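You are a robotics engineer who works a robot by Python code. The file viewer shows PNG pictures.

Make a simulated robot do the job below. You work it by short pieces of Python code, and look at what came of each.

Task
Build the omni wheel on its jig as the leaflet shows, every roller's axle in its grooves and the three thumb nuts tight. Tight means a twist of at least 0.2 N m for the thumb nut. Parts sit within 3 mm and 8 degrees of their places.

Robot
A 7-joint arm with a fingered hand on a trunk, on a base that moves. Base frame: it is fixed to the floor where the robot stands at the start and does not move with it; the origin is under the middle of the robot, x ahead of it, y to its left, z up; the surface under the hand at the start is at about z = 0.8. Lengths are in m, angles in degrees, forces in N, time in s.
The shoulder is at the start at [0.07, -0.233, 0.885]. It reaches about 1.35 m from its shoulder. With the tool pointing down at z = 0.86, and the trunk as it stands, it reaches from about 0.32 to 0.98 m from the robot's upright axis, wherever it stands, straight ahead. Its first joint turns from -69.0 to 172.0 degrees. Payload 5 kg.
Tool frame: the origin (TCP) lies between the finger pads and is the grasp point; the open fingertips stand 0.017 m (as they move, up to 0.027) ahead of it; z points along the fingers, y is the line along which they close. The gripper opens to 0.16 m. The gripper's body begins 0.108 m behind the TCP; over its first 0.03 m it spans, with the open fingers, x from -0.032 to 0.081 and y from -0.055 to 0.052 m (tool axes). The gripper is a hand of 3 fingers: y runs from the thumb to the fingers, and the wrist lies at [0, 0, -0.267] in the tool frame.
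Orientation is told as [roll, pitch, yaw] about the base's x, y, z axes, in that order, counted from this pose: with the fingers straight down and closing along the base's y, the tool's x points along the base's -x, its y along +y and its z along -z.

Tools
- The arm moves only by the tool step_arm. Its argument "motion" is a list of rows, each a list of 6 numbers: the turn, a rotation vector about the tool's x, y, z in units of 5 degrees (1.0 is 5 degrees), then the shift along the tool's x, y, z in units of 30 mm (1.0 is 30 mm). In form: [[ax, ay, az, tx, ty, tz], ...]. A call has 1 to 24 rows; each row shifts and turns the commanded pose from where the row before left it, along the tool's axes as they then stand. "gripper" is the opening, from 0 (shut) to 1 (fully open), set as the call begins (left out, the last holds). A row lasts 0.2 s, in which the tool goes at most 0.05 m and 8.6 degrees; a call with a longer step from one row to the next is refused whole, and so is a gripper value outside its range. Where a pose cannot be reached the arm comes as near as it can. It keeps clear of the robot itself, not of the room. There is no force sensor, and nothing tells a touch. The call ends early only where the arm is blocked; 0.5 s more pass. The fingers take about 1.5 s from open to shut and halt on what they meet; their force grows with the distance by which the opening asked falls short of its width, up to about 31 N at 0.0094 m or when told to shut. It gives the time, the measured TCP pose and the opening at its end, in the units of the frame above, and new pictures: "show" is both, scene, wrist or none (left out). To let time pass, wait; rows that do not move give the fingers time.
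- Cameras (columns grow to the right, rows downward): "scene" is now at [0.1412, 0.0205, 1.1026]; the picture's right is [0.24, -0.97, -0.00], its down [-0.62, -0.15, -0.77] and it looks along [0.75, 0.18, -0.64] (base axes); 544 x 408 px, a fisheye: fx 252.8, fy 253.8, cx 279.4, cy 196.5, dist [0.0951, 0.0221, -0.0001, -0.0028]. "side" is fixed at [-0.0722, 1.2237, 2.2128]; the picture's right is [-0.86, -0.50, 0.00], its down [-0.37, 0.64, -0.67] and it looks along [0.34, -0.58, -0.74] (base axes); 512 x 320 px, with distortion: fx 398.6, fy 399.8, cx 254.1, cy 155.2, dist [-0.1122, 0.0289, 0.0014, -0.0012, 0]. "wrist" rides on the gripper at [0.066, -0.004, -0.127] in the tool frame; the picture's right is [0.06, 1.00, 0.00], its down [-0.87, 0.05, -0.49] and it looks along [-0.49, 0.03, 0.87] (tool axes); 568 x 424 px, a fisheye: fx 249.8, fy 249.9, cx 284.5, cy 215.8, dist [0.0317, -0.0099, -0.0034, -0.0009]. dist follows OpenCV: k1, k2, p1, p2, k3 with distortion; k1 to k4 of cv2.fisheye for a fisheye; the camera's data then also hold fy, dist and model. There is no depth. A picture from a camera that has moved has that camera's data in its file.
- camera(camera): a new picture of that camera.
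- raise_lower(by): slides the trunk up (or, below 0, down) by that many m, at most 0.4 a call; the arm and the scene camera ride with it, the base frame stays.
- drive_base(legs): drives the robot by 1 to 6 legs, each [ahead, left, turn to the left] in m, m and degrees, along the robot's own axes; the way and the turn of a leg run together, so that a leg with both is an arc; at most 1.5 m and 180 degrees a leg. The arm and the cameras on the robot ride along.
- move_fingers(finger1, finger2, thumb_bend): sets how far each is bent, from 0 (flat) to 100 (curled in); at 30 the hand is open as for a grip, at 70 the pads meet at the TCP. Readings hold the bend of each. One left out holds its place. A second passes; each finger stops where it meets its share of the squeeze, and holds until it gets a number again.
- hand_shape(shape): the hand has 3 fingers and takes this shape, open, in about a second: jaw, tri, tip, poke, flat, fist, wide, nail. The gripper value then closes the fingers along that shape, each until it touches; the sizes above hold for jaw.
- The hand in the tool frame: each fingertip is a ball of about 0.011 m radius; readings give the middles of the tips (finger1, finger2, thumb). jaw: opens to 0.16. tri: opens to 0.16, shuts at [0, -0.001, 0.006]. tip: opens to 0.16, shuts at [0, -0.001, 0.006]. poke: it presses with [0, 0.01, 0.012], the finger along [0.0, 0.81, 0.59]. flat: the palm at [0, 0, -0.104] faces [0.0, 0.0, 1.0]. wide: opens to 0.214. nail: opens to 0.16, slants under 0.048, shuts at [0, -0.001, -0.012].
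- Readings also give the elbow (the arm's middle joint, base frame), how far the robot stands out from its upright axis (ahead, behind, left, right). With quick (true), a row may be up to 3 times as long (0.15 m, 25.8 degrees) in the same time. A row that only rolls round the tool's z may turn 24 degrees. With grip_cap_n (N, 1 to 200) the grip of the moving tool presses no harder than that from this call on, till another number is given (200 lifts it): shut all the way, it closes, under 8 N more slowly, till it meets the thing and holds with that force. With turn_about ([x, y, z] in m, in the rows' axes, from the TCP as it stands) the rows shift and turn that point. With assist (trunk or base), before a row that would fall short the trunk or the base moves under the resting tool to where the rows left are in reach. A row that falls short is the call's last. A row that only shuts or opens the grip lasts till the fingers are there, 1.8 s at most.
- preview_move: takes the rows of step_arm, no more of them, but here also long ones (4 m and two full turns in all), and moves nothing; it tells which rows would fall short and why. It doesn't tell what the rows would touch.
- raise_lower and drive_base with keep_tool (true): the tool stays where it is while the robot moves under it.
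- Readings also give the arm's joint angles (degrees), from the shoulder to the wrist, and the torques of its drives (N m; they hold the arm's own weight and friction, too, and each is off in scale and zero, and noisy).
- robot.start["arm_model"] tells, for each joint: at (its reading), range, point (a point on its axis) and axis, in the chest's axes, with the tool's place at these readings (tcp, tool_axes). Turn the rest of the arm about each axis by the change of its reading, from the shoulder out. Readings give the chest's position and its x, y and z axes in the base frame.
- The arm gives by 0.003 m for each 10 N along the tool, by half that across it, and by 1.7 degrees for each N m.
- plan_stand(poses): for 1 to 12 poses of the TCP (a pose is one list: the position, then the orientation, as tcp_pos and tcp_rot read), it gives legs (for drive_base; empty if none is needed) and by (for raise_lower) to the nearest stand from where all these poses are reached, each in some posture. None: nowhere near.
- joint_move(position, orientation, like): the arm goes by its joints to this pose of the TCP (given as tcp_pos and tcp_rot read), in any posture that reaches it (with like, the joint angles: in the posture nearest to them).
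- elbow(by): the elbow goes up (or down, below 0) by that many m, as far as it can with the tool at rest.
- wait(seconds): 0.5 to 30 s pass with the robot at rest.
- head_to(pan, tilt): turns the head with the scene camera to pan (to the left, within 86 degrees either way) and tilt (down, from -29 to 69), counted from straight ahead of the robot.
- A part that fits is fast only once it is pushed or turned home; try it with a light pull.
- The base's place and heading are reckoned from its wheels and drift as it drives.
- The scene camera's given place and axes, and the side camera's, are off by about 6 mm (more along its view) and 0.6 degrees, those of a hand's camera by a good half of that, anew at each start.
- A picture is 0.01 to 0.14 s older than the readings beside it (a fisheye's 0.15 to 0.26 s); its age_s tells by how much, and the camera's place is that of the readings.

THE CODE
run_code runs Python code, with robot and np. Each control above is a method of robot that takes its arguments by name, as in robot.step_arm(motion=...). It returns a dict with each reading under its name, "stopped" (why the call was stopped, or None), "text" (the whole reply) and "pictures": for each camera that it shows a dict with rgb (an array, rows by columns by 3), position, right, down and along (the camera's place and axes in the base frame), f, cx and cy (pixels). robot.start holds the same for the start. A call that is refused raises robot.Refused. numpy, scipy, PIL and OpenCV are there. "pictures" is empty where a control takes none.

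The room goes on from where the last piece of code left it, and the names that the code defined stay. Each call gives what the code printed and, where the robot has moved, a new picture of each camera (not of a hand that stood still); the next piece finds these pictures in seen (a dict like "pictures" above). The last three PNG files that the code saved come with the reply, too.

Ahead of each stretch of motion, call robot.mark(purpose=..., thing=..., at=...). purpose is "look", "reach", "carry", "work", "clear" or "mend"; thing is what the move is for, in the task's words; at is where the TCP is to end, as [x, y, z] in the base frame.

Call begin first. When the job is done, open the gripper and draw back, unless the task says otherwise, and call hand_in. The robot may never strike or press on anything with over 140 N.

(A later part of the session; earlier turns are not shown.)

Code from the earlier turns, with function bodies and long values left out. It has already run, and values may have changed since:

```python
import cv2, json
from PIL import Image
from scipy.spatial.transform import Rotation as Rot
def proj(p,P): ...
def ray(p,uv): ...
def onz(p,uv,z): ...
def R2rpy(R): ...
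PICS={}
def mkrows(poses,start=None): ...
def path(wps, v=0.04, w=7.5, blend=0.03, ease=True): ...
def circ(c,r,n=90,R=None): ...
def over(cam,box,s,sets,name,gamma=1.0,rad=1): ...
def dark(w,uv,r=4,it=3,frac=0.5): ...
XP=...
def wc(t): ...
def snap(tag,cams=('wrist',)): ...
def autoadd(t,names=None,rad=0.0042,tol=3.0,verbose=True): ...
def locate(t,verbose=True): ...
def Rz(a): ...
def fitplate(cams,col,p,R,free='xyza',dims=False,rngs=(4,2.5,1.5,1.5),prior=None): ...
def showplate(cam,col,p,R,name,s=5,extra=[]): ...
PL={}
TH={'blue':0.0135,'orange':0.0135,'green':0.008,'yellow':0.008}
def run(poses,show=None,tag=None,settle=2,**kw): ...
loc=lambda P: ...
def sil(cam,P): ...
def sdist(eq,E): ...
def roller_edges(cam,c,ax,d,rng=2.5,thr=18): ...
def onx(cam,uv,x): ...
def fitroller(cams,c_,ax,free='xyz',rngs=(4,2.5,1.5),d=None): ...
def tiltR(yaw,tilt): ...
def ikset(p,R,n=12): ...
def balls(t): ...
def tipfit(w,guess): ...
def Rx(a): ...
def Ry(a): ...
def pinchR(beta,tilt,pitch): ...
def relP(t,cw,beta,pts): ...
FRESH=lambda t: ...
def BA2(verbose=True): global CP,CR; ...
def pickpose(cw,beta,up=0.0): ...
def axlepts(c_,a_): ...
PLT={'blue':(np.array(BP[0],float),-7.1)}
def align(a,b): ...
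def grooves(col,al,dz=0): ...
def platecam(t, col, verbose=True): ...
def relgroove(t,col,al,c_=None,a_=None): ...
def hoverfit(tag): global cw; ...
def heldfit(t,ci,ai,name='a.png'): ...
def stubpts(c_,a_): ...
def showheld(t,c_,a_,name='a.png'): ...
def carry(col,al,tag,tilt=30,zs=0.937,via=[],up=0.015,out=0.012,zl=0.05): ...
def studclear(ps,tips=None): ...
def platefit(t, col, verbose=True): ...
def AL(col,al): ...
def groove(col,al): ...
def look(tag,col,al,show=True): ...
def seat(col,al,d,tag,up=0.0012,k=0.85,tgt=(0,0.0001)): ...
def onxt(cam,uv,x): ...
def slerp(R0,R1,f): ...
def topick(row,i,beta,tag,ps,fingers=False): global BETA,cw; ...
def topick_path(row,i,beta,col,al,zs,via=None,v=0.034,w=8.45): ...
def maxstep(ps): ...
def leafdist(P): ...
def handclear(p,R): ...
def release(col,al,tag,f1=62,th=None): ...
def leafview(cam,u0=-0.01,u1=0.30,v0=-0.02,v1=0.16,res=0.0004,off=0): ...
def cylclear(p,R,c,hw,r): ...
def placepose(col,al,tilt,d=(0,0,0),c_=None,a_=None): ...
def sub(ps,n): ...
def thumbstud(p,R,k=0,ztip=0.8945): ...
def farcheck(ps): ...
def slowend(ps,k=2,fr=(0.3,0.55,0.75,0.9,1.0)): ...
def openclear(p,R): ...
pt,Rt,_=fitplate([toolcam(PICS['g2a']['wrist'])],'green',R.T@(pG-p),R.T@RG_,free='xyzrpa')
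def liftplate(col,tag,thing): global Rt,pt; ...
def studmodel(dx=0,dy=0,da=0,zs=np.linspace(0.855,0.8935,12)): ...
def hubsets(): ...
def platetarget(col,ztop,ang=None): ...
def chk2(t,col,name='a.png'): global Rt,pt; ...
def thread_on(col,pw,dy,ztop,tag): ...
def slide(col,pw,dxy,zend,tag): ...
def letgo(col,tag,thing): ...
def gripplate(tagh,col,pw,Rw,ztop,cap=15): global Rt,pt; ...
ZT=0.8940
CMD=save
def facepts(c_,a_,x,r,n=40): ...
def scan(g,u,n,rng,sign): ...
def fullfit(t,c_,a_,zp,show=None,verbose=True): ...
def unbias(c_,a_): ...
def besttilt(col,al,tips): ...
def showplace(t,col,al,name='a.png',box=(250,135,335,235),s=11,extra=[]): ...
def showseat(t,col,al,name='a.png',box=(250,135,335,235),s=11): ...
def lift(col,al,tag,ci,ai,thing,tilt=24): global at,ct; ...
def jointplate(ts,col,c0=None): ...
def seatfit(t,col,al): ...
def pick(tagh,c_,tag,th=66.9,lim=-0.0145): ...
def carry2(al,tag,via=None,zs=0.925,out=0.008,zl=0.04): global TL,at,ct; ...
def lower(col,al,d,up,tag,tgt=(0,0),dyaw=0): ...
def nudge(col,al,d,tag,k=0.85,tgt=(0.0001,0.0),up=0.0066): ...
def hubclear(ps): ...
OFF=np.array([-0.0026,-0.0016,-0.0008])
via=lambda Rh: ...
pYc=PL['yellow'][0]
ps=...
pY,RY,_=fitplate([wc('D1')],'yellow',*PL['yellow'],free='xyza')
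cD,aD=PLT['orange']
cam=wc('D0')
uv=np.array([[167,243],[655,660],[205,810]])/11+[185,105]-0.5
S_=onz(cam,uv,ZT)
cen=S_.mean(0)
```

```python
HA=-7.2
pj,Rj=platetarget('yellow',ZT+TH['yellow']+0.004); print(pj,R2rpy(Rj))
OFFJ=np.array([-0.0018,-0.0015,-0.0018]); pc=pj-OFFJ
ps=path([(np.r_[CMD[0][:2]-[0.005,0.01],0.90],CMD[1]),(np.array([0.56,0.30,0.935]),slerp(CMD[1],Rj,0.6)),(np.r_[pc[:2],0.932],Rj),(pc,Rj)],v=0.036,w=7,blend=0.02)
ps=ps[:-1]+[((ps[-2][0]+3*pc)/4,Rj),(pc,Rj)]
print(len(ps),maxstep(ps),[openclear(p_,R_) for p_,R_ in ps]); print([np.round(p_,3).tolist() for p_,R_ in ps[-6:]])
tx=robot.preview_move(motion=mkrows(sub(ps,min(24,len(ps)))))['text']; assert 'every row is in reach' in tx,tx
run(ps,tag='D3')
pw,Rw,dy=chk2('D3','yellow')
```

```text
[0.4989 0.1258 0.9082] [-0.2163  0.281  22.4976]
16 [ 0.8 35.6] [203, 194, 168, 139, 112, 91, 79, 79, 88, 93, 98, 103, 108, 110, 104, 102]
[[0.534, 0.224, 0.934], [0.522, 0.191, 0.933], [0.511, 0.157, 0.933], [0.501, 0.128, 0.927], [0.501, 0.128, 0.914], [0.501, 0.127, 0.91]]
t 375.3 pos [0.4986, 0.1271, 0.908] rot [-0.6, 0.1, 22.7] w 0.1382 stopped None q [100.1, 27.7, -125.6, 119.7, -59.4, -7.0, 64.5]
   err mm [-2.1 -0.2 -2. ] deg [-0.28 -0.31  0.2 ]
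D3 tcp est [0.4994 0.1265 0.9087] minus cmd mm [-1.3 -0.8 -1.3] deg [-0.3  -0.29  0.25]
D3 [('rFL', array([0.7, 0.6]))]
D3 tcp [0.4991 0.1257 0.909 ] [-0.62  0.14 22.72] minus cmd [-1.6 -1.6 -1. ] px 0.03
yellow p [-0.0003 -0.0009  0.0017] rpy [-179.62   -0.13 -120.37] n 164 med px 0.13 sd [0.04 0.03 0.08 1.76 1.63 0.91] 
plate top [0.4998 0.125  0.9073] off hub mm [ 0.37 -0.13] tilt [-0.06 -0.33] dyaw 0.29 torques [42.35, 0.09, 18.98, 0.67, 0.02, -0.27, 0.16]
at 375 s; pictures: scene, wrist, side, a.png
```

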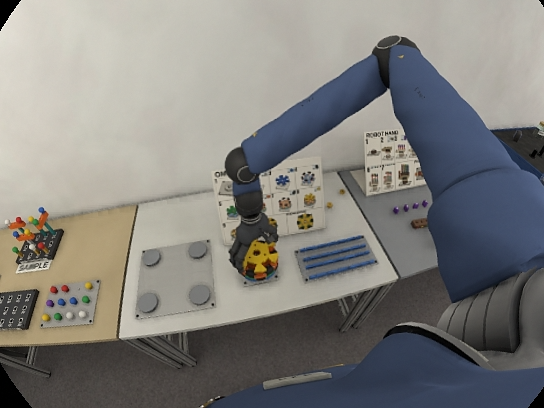

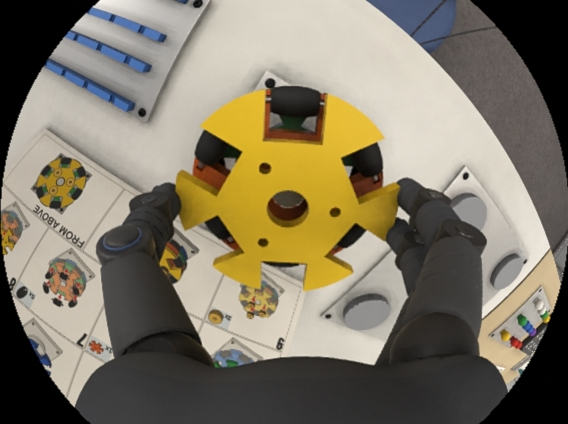

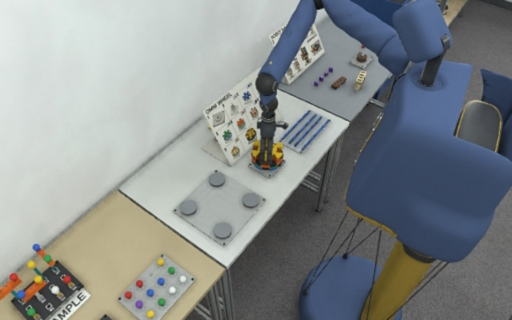

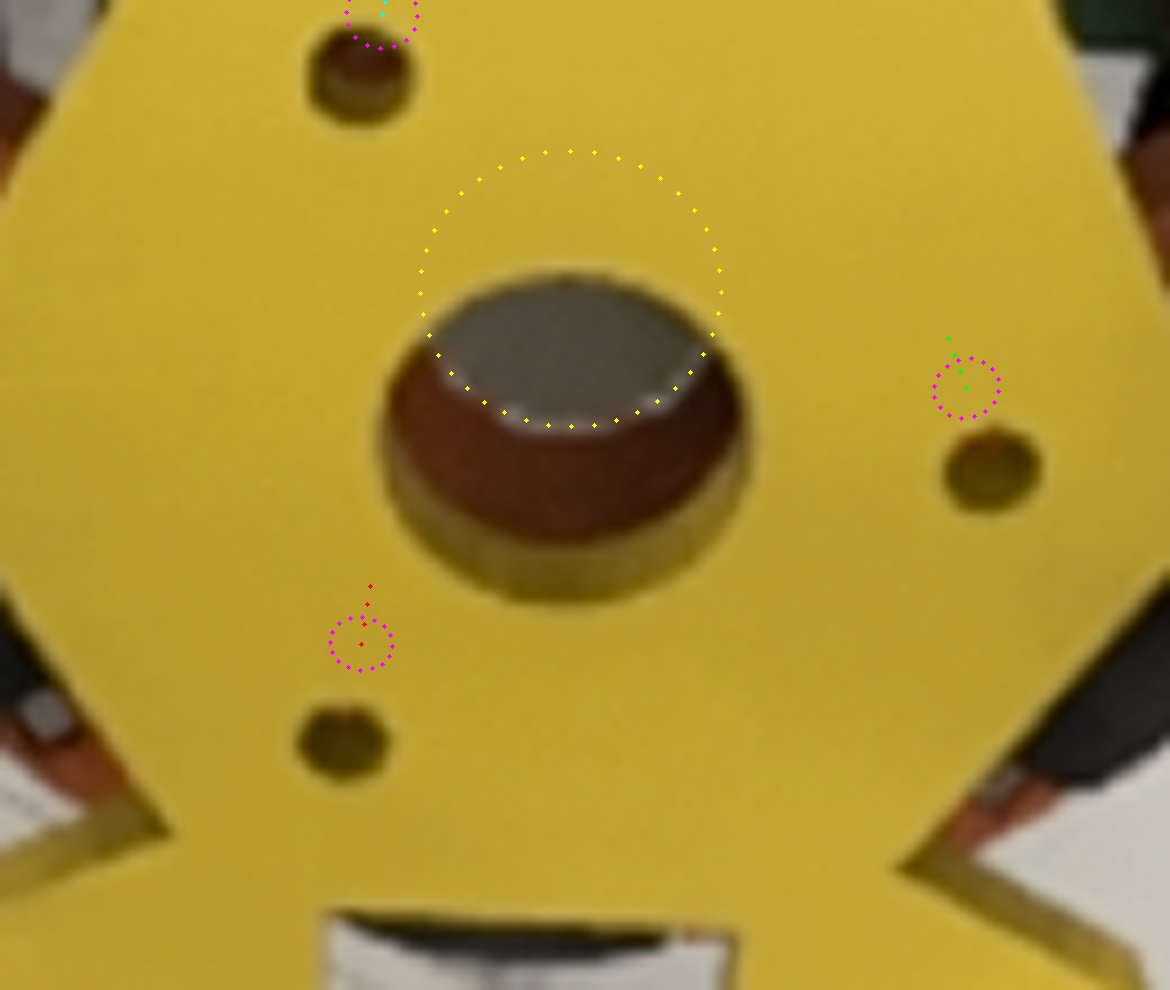

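```python
pw,Rw,dy=thread_on('yellow',pw,dy,0.8935,'D4')
```

```text
t 376.8 pos [0.4974, 0.124, 0.8947] rot [-0.5, 0.1, 22.7] w 0.1389 stopped None q [98.9, 27.5, -125.9, 119.0, -58.9, -8.0, 64.0]
   err mm [-2.9 -3.4 -1.5] deg [-0.19 -0.28  0.41]
D4 tcp est [0.4985 0.1251 0.8951] minus cmd mm [-1.8 -2.4 -1.1] deg [-0.19 -0.26  0.45]
D4 [('rFL', array([-0. , -0.3]))]
D4 tcp [0.4987 0.1252 0.8951] [-0.49  0.11 22.75] minus cmd [-1.6 -2.3 -1.1] px 0.01
yellow p [-0.0004 -0.001   0.0019] rpy [-179.46    0.19 -120.28] n 148 med px 0.14 sd [0.04 0.03 0.09 1.83 1.68 0.94] 
plate top [0.4994 0.1243 0.8931] off hub mm [ 0.02 -0.77] tilt [ 0.2  -0.56] dyaw 0.24 torques [43.35, 1.46, 17.31, -0.48, -0.3, -0.07, 0.39]
at 377 s; pictures: scene, wrist, side, a.png
```

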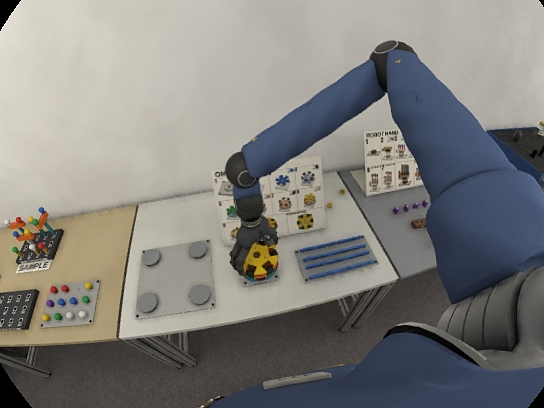

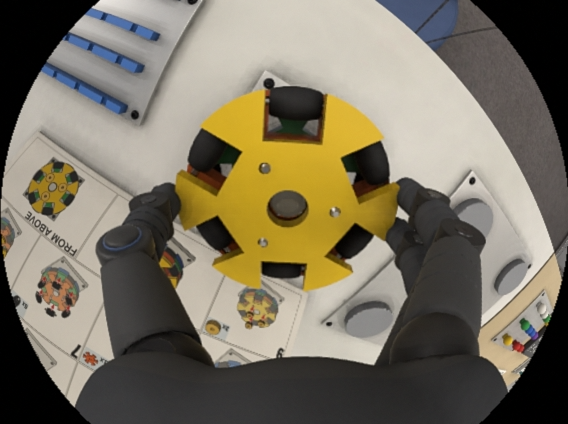

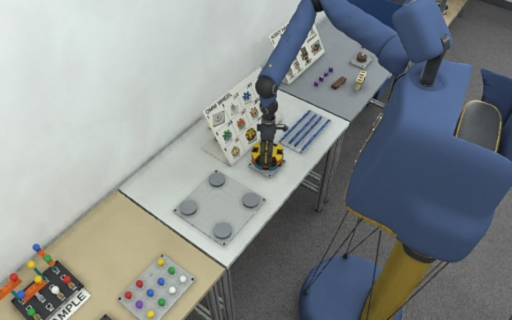

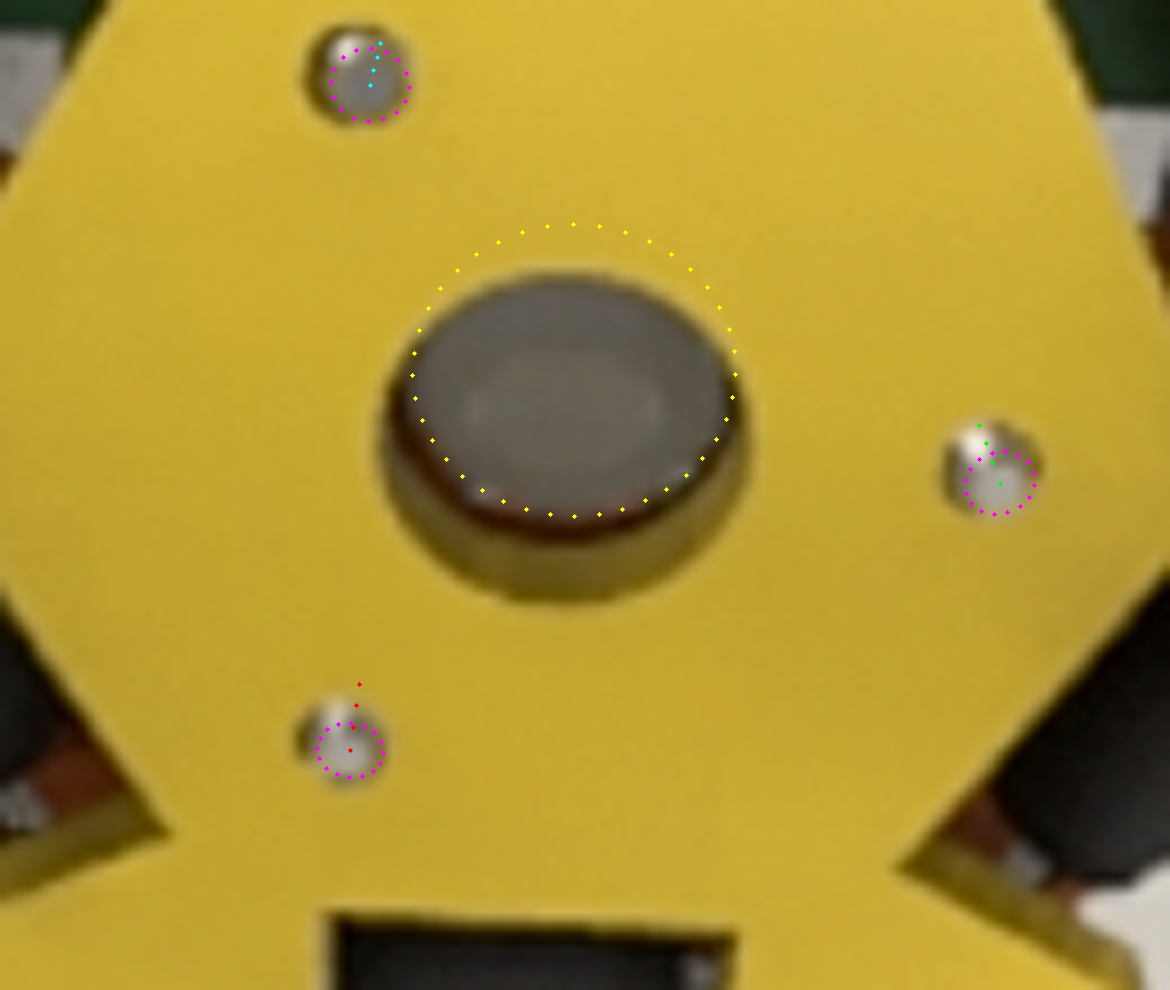

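```python
Rn=Rz(-0.45)@CMD[1]; pp=CMD[0]+np.array([0.0002,0.0005,0]); tot=pw[2]-0.8822
run([(pp-[0,0,z],Rn) for z in (0.0008,0.003,0.0055,0.008,tot-0.001,tot)],tag='D5')
pw,Rw,dy=chk2('D5','yellow')
```

```text
t 378.5 pos [0.498, 0.1264, 0.8845] rot [-0.2, 0.3, 22.2] w 0.1389 stopped None q [97.9, 27.6, -125.9, 118.3, -58.5, -8.4, 63.8]
   err mm [-2.5 -1.5 -0.8] deg [0.01 0.02 0.36]
D5 tcp est [0.4988 0.1265 0.8845] minus cmd mm [-1.7 -1.4 -0.7] deg [ 0.03 -0.02  0.4 ]
D5 [('rFL', array([ 1. , -0.7]))]
D5 tcp [0.4994 0.126  0.8851] [-0.22  0.26 22.27] minus cmd [-1.1 -1.9 -0.2] px 0.03
yellow p [-0.0003 -0.0011  0.0018] rpy [-179.74   -0.01 -120.3 ] n 136 med px 0.14 sd [0.04 0.04 0.09 1.84 1.66 0.98] 
plate top [0.5002 0.1251 0.8833] off hub mm [0.76 0.02] tilt [-0.07 -0.06] dyaw -0.23 torques [42.28, 0.64, 17.47, -0.48, -0.56, -0.16, 0.17]
at 379 s; pictures: scene, wrist, side, a.png
```

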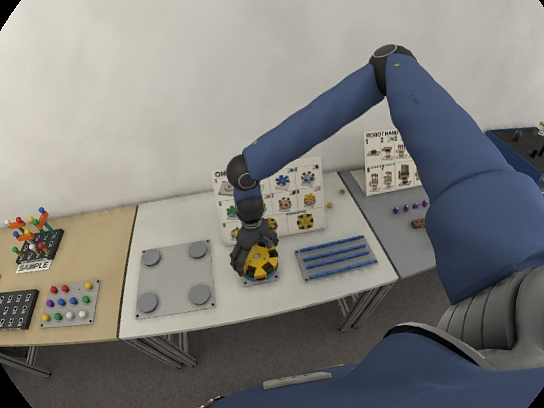

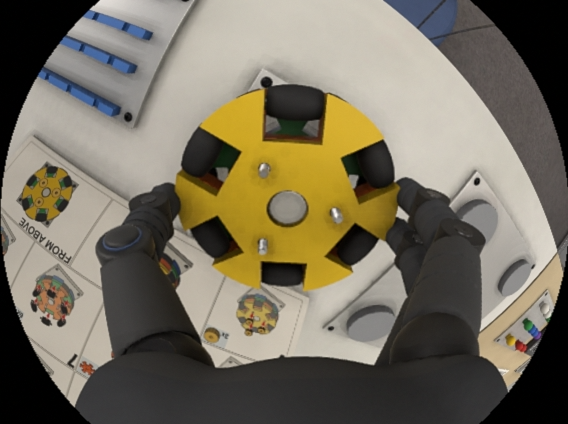

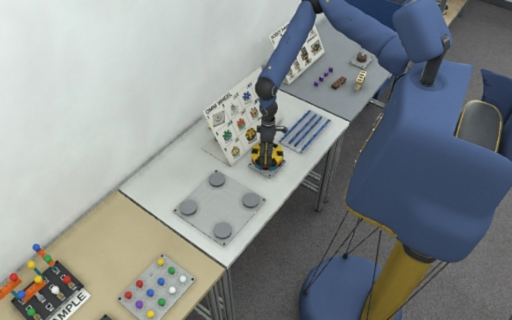

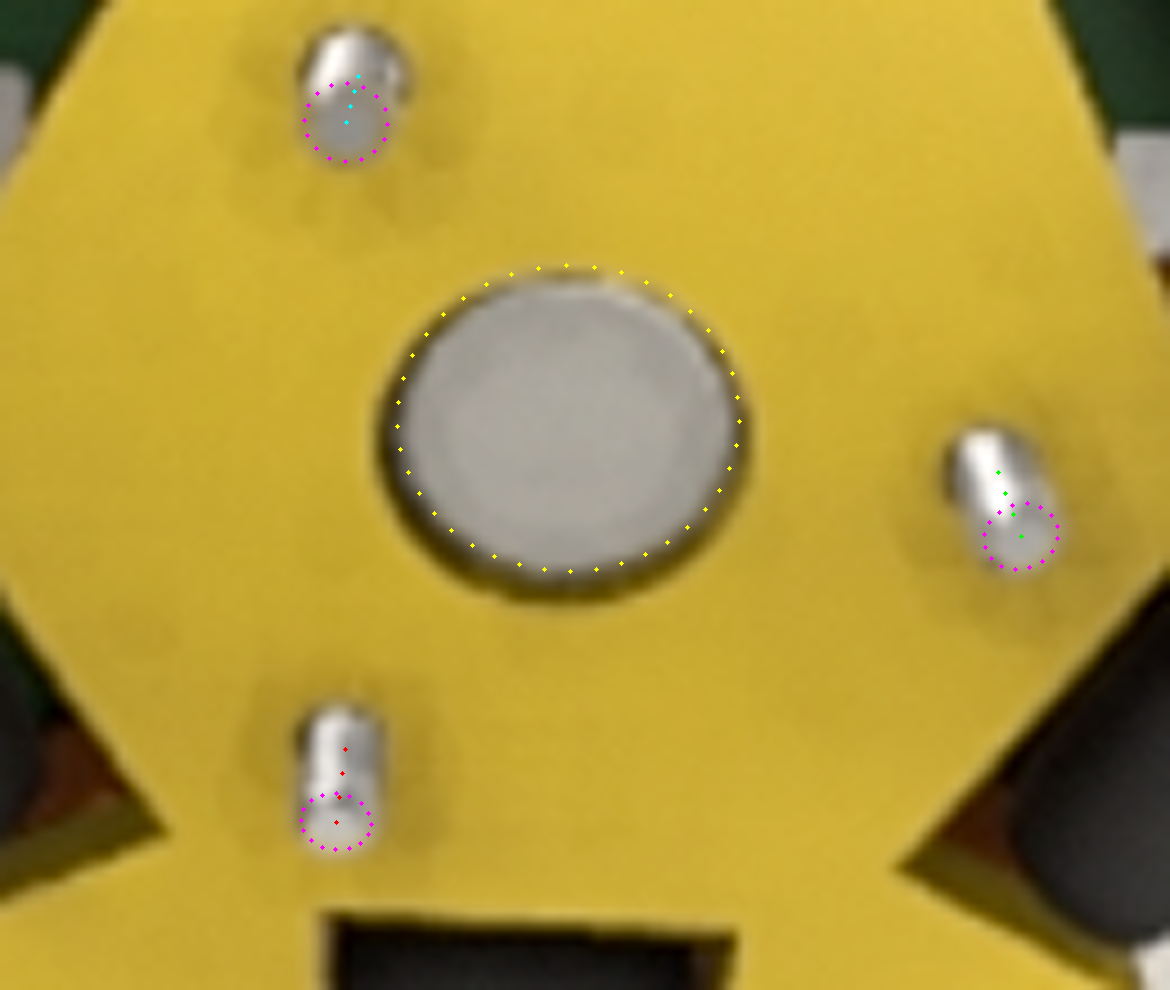

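```python
pw,Rw,dy=letgo('yellow','D6','yellow cover on the orange plate')
showplate(wc('D6'),'yellow',pw,Rw,'a.png')
```

```text
t 380.1 pos [0.4994, 0.1258, 0.8837] rot [-0.4, 0.2, 22.2] w 0.1599 stopped None q [97.8, 27.4, -126.0, 118.3, -58.6, -8.6, 64.0]
   err mm [-1.1 -2.1 -1.6] deg [-0.14 -0.14  0.36]
D6 tcp est [0.4992 0.1263 0.8842] minus cmd mm [-1.4 -1.6 -1.1] deg [-0.2  -0.11  0.38]
D6 [('rFL', array([0.2, 0.1]))]
D6 tcp [0.4991 0.1262 0.8843] [-0.44  0.26 22.22] minus cmd [-1.4 -1.7 -1. ] px 0.01
yellow p [-0.0007 -0.0014  0.0007] rpy [-179.64   -0.21 -120.21] n 147 med px 0.13 sd [0.04 0.03 0.07 1.43 1.59 0.94] 
plate top [0.5003 0.1251 0.8836] off hub mm [0.91 0.02] tilt [-0.08 -0.05] dyaw -0.38 torques [42.89, 0.28, 19.29, 1.21, -0.03, 0.04, 0.31]
at 380 s; pictures: scene, wrist, side, a.png
```

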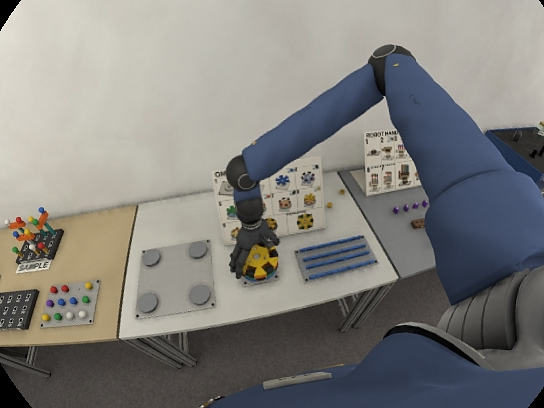

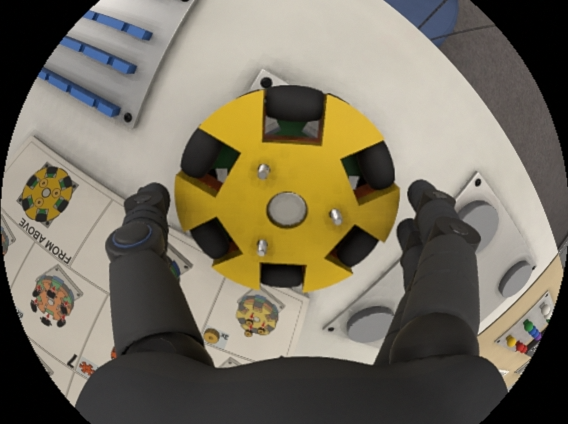

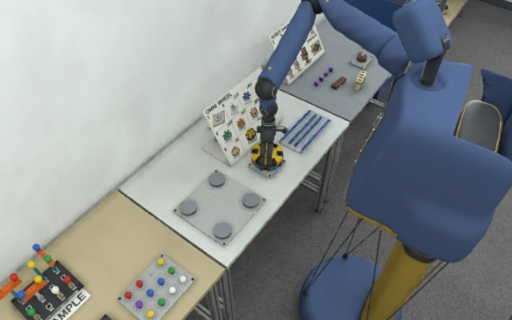

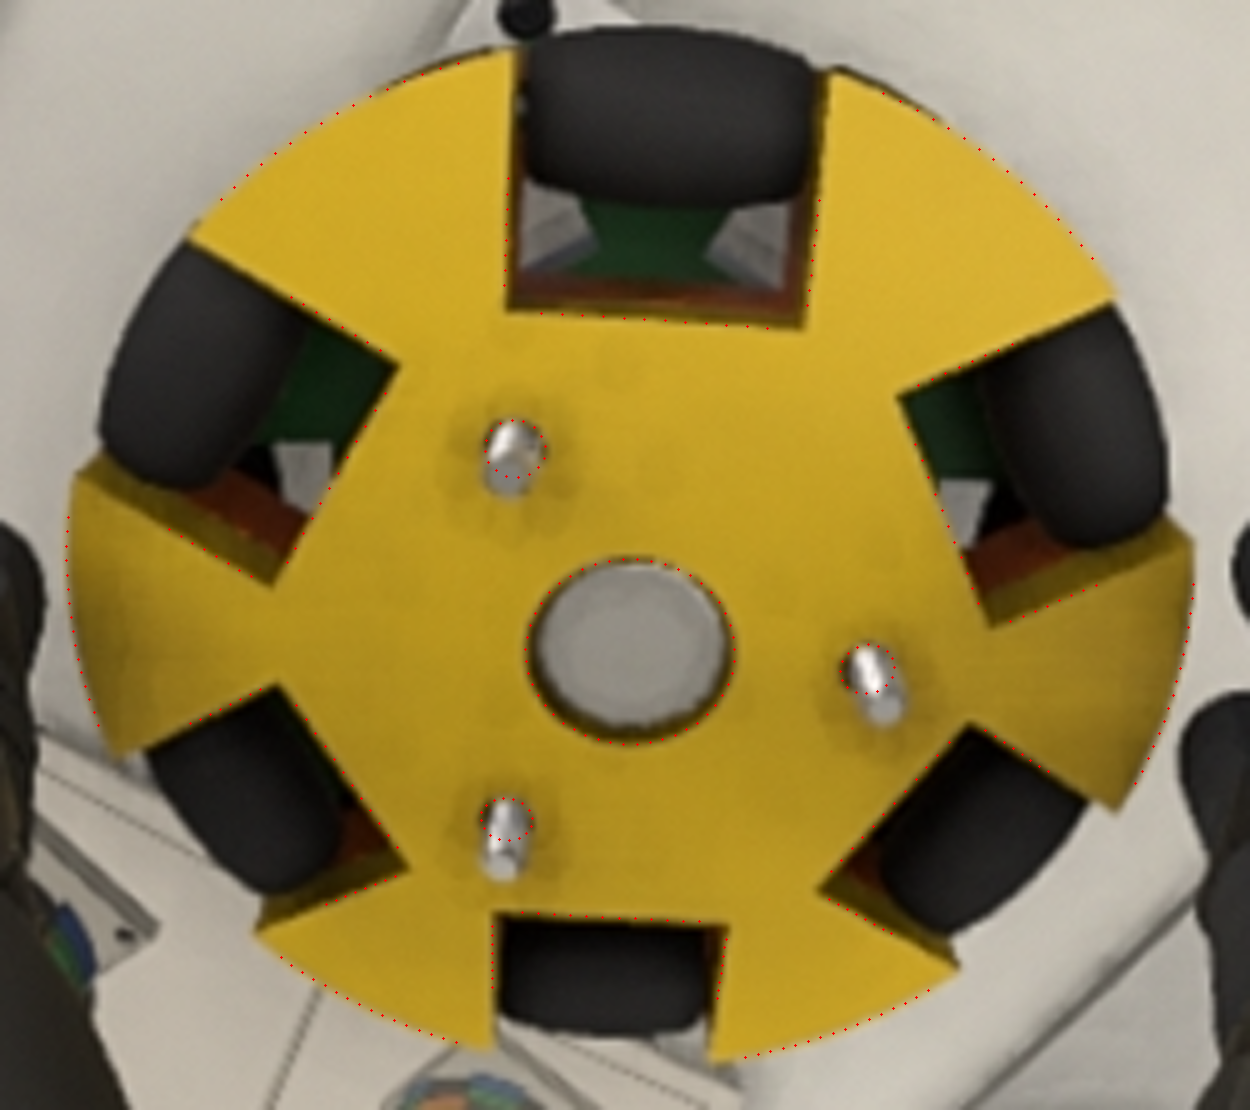

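```python
YTOP=0.8836
print({k:np.round(v,4) for k,v in XP.items() if k[0]=='n'})
cands=[]
for t,d_ in PICS.items():
    if 'wrist' not in d_ or 'r' not in d_: continue
    try: cam=wc(t)
    except Exception: continue
    for n in ('n1','n2','n3'):
        u=proj(cam,XP[n])[0]; dist=np.linalg.norm(XP[n]-cam['position'])
        if 15<u[0]<553 and 15<u[1]<345 and np.hypot(u[0]-284.5,u[1]-215.8)<255: cands.append((n,round(dist,3),t,np.round(u)))
for n in ('n1','n2','n3'): print(n,[(c[1],c[2],c[3].tolist()) for c in sorted([c for c in cands if c[0]==n],key=lambda c:c[1])[:12]])
```

```text
{'n1': array([ 0.6858, -0.268 ,  0.8154]), 'n2': array([ 0.7419, -0.3673,  0.8135]), 'n3': array([0.8674, 0.0529, 0.817 ])}
n1 [(np.float64(0.231), 'h7', [376.0, 62.0]), (np.float64(0.289), 'h2', [354.0, 37.0]), (np.float64(0.399), 'h8', [219.0, 323.0]), (np.float64(0.41), 'm10', [51.0, 274.0]), (np.float64(0.411), 'm9', [52.0, 273.0]), (np.float64(0.426), 'm8', [60.0, 267.0]), (np.float64(0.449), 'h1', [313.0, 86.0]), (np.float64(0.471), 'r5', [245.0, 328.0]), (np.float64(0.471), 'r6', [245.0, 328.0]), (np.float64(0.471), 'r7', [245.0, 328.0]), (np.float64(0.501), 'b8', [60.0, 313.0]), (np.float64(0.512), 'g5', [499.0, 316.0])]
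n2 [(np.float64(0.149), 'h4', [224.0, 24.0]), (np.float64(0.149), 'h5', [222.0, 22.0]), (np.float64(0.151), 'h6', [222.0, 24.0]), (np.float64(0.181), 'h3', [227.0, 36.0]), (np.float64(0.221), 'h7', [245.0, 92.0]), (np.float64(0.28), 'h2', [248.0, 63.0]), (np.float64(0.454), 'h1', [258.0, 120.0]), (np.float64(0.49), 'h8', [185.0, 344.0]), (np.float64(0.573), 'r5', [220.0, 337.0]), (np.float64(0.573), 'r6', [220.0, 337.0]), (np.float64(0.573), 'r7', [220.0, 337.0]), (np.float64(0.62), 'b7', [57.0, 313.0])]
n3 [(np.float64(0.423), 'h3', [526.0, 270.0]), (np.float64(0.454), 'm2', [81.0, 235.0]), (np.float64(0.455), 'm1', [81.0, 236.0]), (np.float64(0.464), 'h7', [500.0, 274.0]), (np.float64(0.469), 'p3', [142.0, 345.0]), (np.float64(0.473), 'p2', [145.0, 341.0]), (np.float64(0.476), 'h2', [487.0, 238.0]), (np.float64(0.481), 'p1', [159.0, 341.0]), (np.float64(0.484), 'D4', [156.0, 340.0]), (np.float64(0.49), 'D3', [159.0, 333.0]), (np.float64(0.495), 'b0', [152.0, 321.0]), (np.float64(0.508), 'z5', [76.0, 97.0])]
at 380 s; pictures: none, as the robot has not moved
```

```python
def patch(t,P,h=24,s=10,gamma=0.8):
    cam=wc(t); u=proj(cam,P)[0]; im=cv2.getRectSubPix(cam['rgb'],(2*h,2*h),(float(u[0]),float(u[1])))
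    im=(255*(im/255.)**gamma).astype(np.uint8); im=cv2.resize(im,(480,480),interpolation=cv2.INTER_CUBIC); cv2.putText(im,t,(5,20),0,0.7,(255,0,0),2); return im
ims=[patch('h4',XP['n2'],34),patch('h6',XP['n2'],34),patch('h3',XP['n2'],28),patch('h7',XP['n2'],24),patch('h7',XP['n1'],24),patch('h2',XP['n1'],20)]
Image.fromarray(np.vstack([np.hstack(ims[:3]),np.hstack(ims[3:])])).save('a.png')
im=PICS['D6']['wrist']['rgb'][275:365,185:300]; Image.fromarray(cv2.resize(im,None,fx=9,fy=9,interpolation=cv2.INTER_CUBIC)).save('b.png')
Image.fromarray(cv2.resize(PICS['h7']['wrist']['rgb'],None,fx=2,fy=2,interpolation=cv2.INTER_CUBIC)).save('c.png')
```

```text
at 380 s; pictures: a.png, b.png, c.png
```

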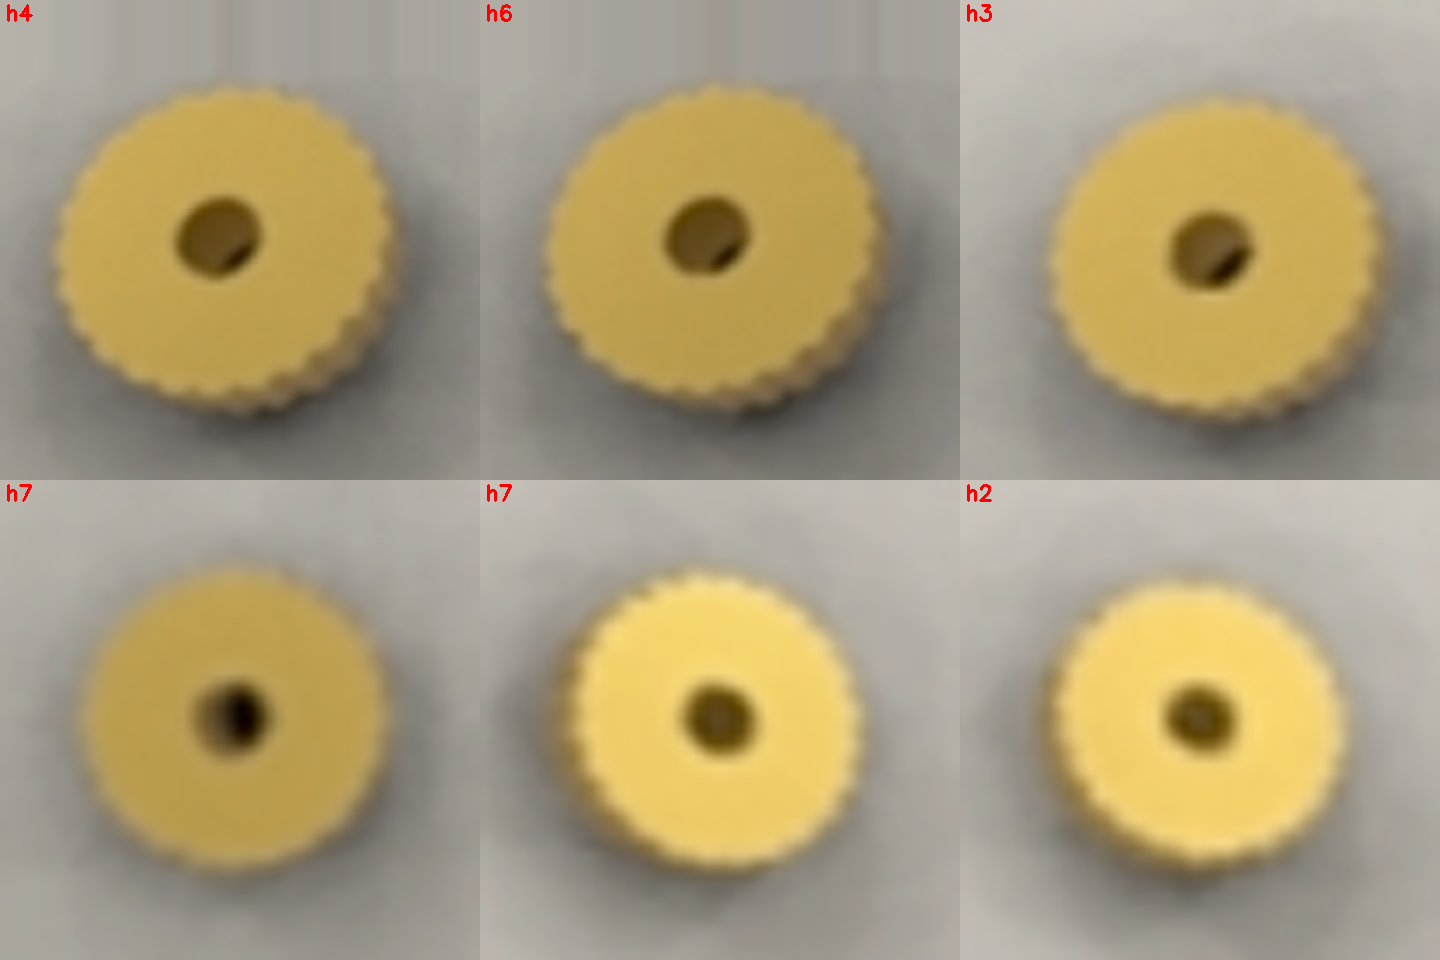

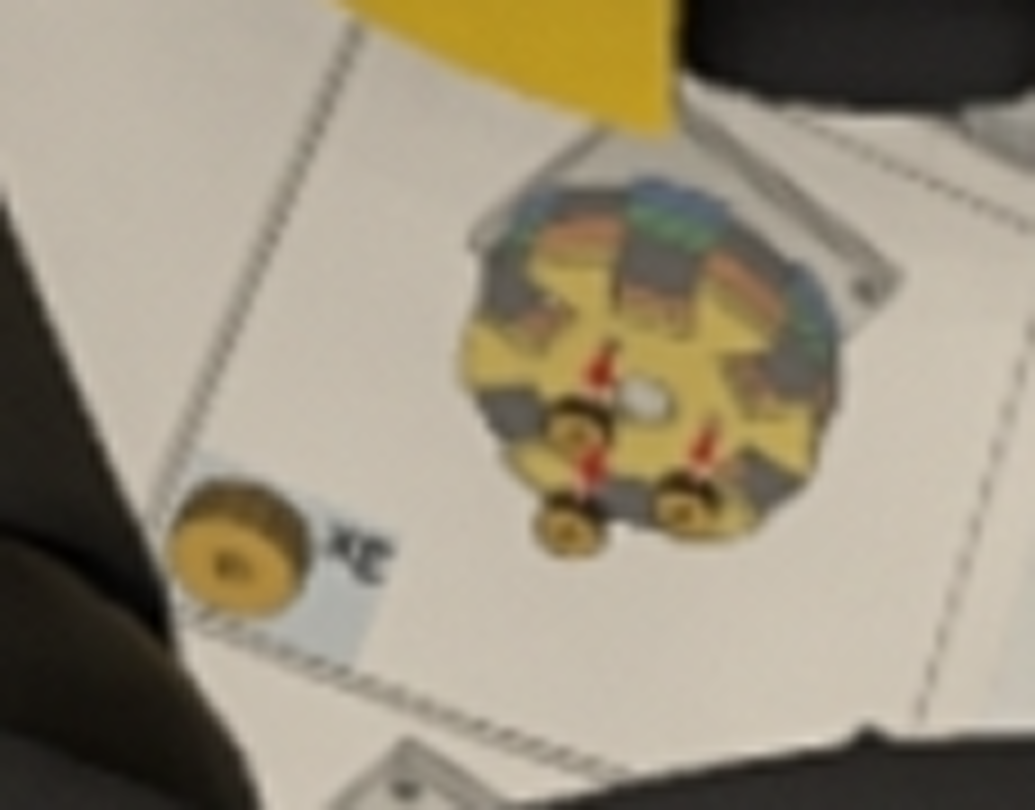

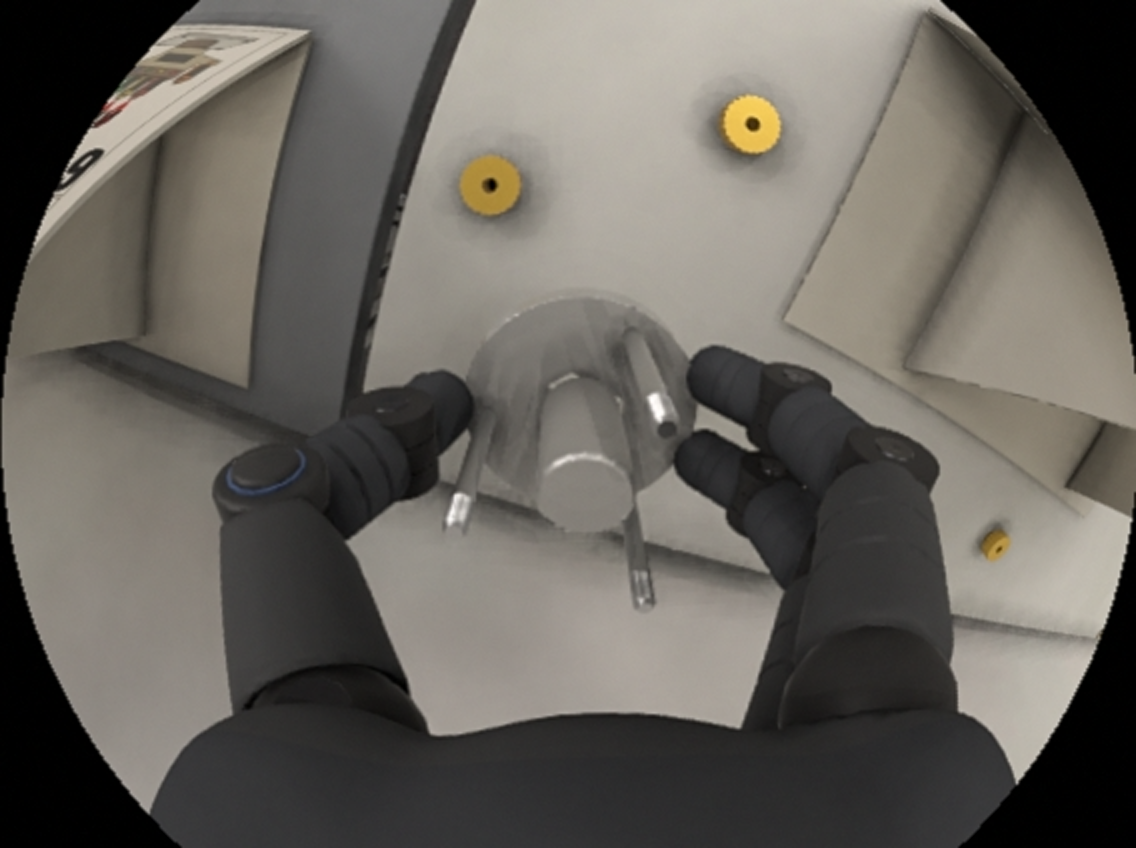

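```python
rows=[]
for t,d_ in PICS.items():
    if 'wrist' not in d_ or 'r' not in d_: continue
    try: cam=wc(t)
    except Exception: continue
    for n in ('n1','n2','n3'):
        u=proj(cam,XP[n])[0]; v=XP[n]-cam['position']; dist=np.linalg.norm(v)
        if 8<u[0]<560 and 8<u[1]<416:
            px=cam['rgb'][int(u[1])-2:int(u[1])+3,int(u[0])-2:int(u[0])+3].reshape(-1,3).mean(0)
            if px[0]>px[2]+40 and px[1]>px[2]+25: rows.append((round(float(dist),3),round(float(np.degrees(np.arcsin(-v[2]/dist))),1),t,n))
rows.sort(); print(rows[:60])
sel=[r for r in rows if r[1]<45][:12]
ims=[patch(r[2],XP[r[3]]-[0,0,0.006],16) for r in sel]; ims+= [np.zeros_like(ims[0])]*(12-len(ims))
Image.fromarray(np.vstack([np.hstack(ims[i*4:i*4+4]) for i in range(3)])).resize((1440,1080)).save('a.png'); print(sel)
```

```text
[(0.149, 70.2, 'h5', 'n2'), (0.149, 70.8, 'h4', 'n2'), (0.151, 70.4, 'h6', 'n2'), (0.181, 73.0, 'h3', 'n2'), (0.231, 69.5, 'h7', 'n1'), (0.28, 80.1, 'h2', 'n2'), (0.289, 71.5, 'h2', 'n1'), (0.344, 27.2, 'C1', 'n1'), (0.346, 27.6, 'C3', 'n1'), (0.356, 24.6, 'B8', 'n1'), (0.357, 24.5, 'B5', 'n1'), (0.357, 24.6, 'B9', 'n1'), (0.358, 24.5, 'B2', 'n1'), (0.359, 25.1, 'B4', 'n1'), (0.361, 26.1, 'B1', 'n1'), (0.361, 26.1, 'B6', 'n1'), (0.362, 26.1, 'B7', 'n1'), (0.363, 26.0, 'B3', 'n1'), (0.363, 26.2, 'B10', 'n1'), (0.382, 24.6, 'A1', 'n1'), (0.383, 24.7, 'A3', 'n1'), (0.399, 34.3, 'h8', 'n1'), (0.405, 22.1, 'g2a', 'n3'), (0.41, 23.6, 'g2', 'n3'), (0.414, 19.3, 'h5', 'n3'), (0.415, 19.5, 'h6', 'n3'), (0.416, 19.2, 'h4', 'n3'), (0.419, 25.9, 'g1', 'n3'), (0.423, 23.7, 'h3', 'n3'), (0.426, 26.9, 'm8', 'n1'), (0.449, 83.5, 'h1', 'n1'), (0.454, 80.7, 'h1', 'n2'), (0.464, 27.6, 'h7', 'n3'), (0.471, 19.9, 'r5', 'n1'), (0.471, 19.9, 'r6', 'n1'), (0.471, 19.9, 'r7', 'n1'),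 (0.476, 34.9, 'h2', 'n3'), (0.513, 19.6, 'm10', 'n2'), (0.514, 19.7, 'm9', 'n2'), (0.528, 21.6, 'm8', 'n2'), (0.573, 16.5, 'r5', 'n2'), (0.573, 16.5, 'r6', 'n2'), (0.573, 16.5, 'r7', 'n2'), (0.608, 47.1, 'h1', 'n3'), (0.672, 13.0, 'b3', 'n3'), (0.685, 17.2, 'b1', 'n3'), (0.687, 15.8, 'C7', 'n2'), (0.687, 16.1, 'C6', 'n2'), (0.689, 16.6, 'C5', 'n2'), (0.69, 17.1, 'C4', 'n2')]
[(0.344, 27.2, 'C1', 'n1'), (0.346, 27.6, 'C3', 'n1'), (0.356, 24.6, 'B8', 'n1'), (0.357, 24.5, 'B5', 'n1'), (0.357, 24.6, 'B9', 'n1'), (0.358, 24.5, 'B2', 'n1'), (0.359, 25.1, 'B4', 'n1'), (0.361, 26.1, 'B1', 'n1'), (0.361, 26.1, 'B6', 'n1'), (0.362, 26.1, 'B7', 'n1'), (0.363, 26.0, 'B3', 'n1'), (0.363, 26.2, 'B10', 'n1')]
at 380 s; pictures: a.png
```

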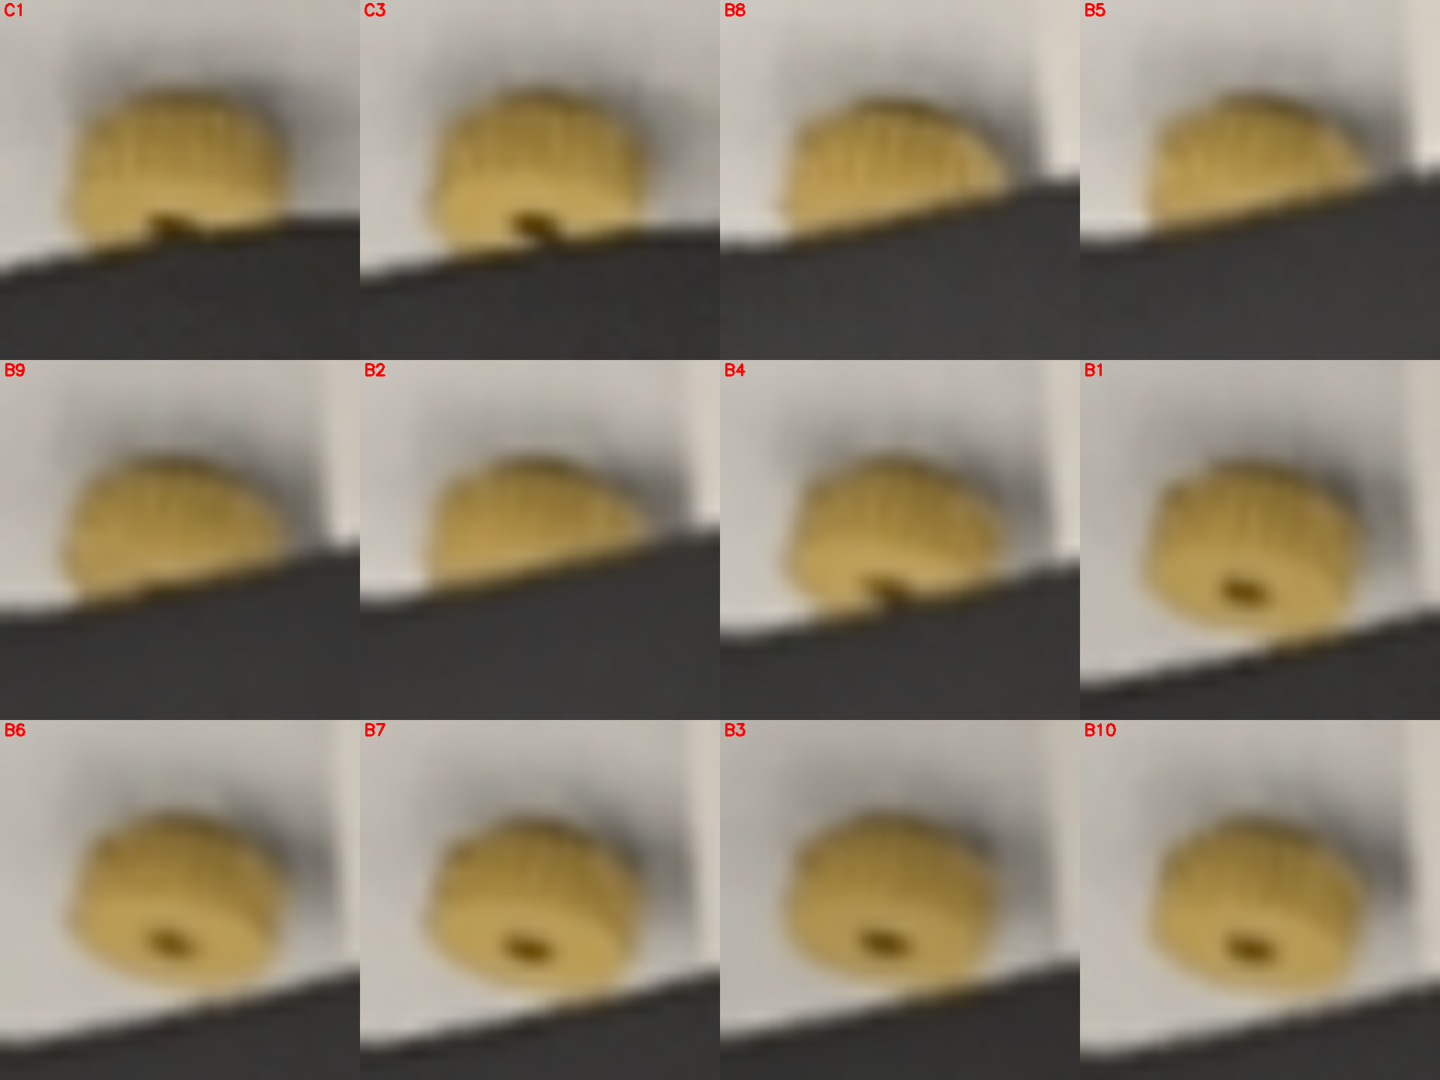

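```python
def patcho(t,P,sets,h=16,gamma=0.8,S=480):
    cam=wc(t); u=proj(cam,P)[0]; im=cv2.getRectSubPix(cam['rgb'],(2*h+1,2*h+1),(float(u[0]),float(u[1])))
    im=(255*(im/255.)**gamma).astype(np.uint8); s=S/(2*h+1); im=cv2.resize(im,(S,S),interpolation=cv2.INTER_CUBIC); cv2.putText(im,t,(5,20),0,0.7,(255,0,0),2)
    cols=[(255,0,0),(0,255,0),(0,255,255),(255,0,255),(0,0,255)]
    for i,Q in enumerate(sets):
        for v in (proj(cam,Q) if Q.shape[1]==3 else Q): cv2.circle(im,(int(round((v[0]-u[0]+h+.5)*s-.5)),int(round((v[1]-u[1]+h+.5)*s-.5))),1,cols[i%5],-1)
    return im
def nutsets(c,r=0.013,hk=0.010,ht=0.0145,rc=0.008): return [circ(c,r,40),circ(c-[0,0,hk],r,40),circ(c-[0,0,ht],rc,30),circ(c,0.003,16)]
ims=[]
for t,n,h in [('B10','n1',15),('r6','n1',12),('h8','n1',14),('h5','n3',14),('h4','n2',32),('g2','n3',14)]:
    cam=wc(t); u=proj(cam,XP[n])[0]; v=dark(PICS[t]['wrist'],u,3 if h<20 else 8,it=5); r_=ray(cam,v[None])[0]
    c=cam['position']+r_*((XP[n]-cam['position'])@r_); print(t,np.round(c,4))
    ims.append(patcho(t,c-[0,0,0.006],nutsets(c),h))
Image.fromarray(np.vstack([np.hstack(ims[:3]),np.hstack(ims[3:])])).save('a.png')
```

```text
B10 [ 0.6863 -0.2682  0.8163]
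r6 [ 0.6855 -0.269   0.8163]
h8 [ 0.6859 -0.2688  0.8161]
h5 [0.8683 0.0522 0.8158]
h4 [ 0.742  -0.3689  0.8139]
g2 [0.8697 0.0548 0.8157]
at 380 s; pictures: a.png
```

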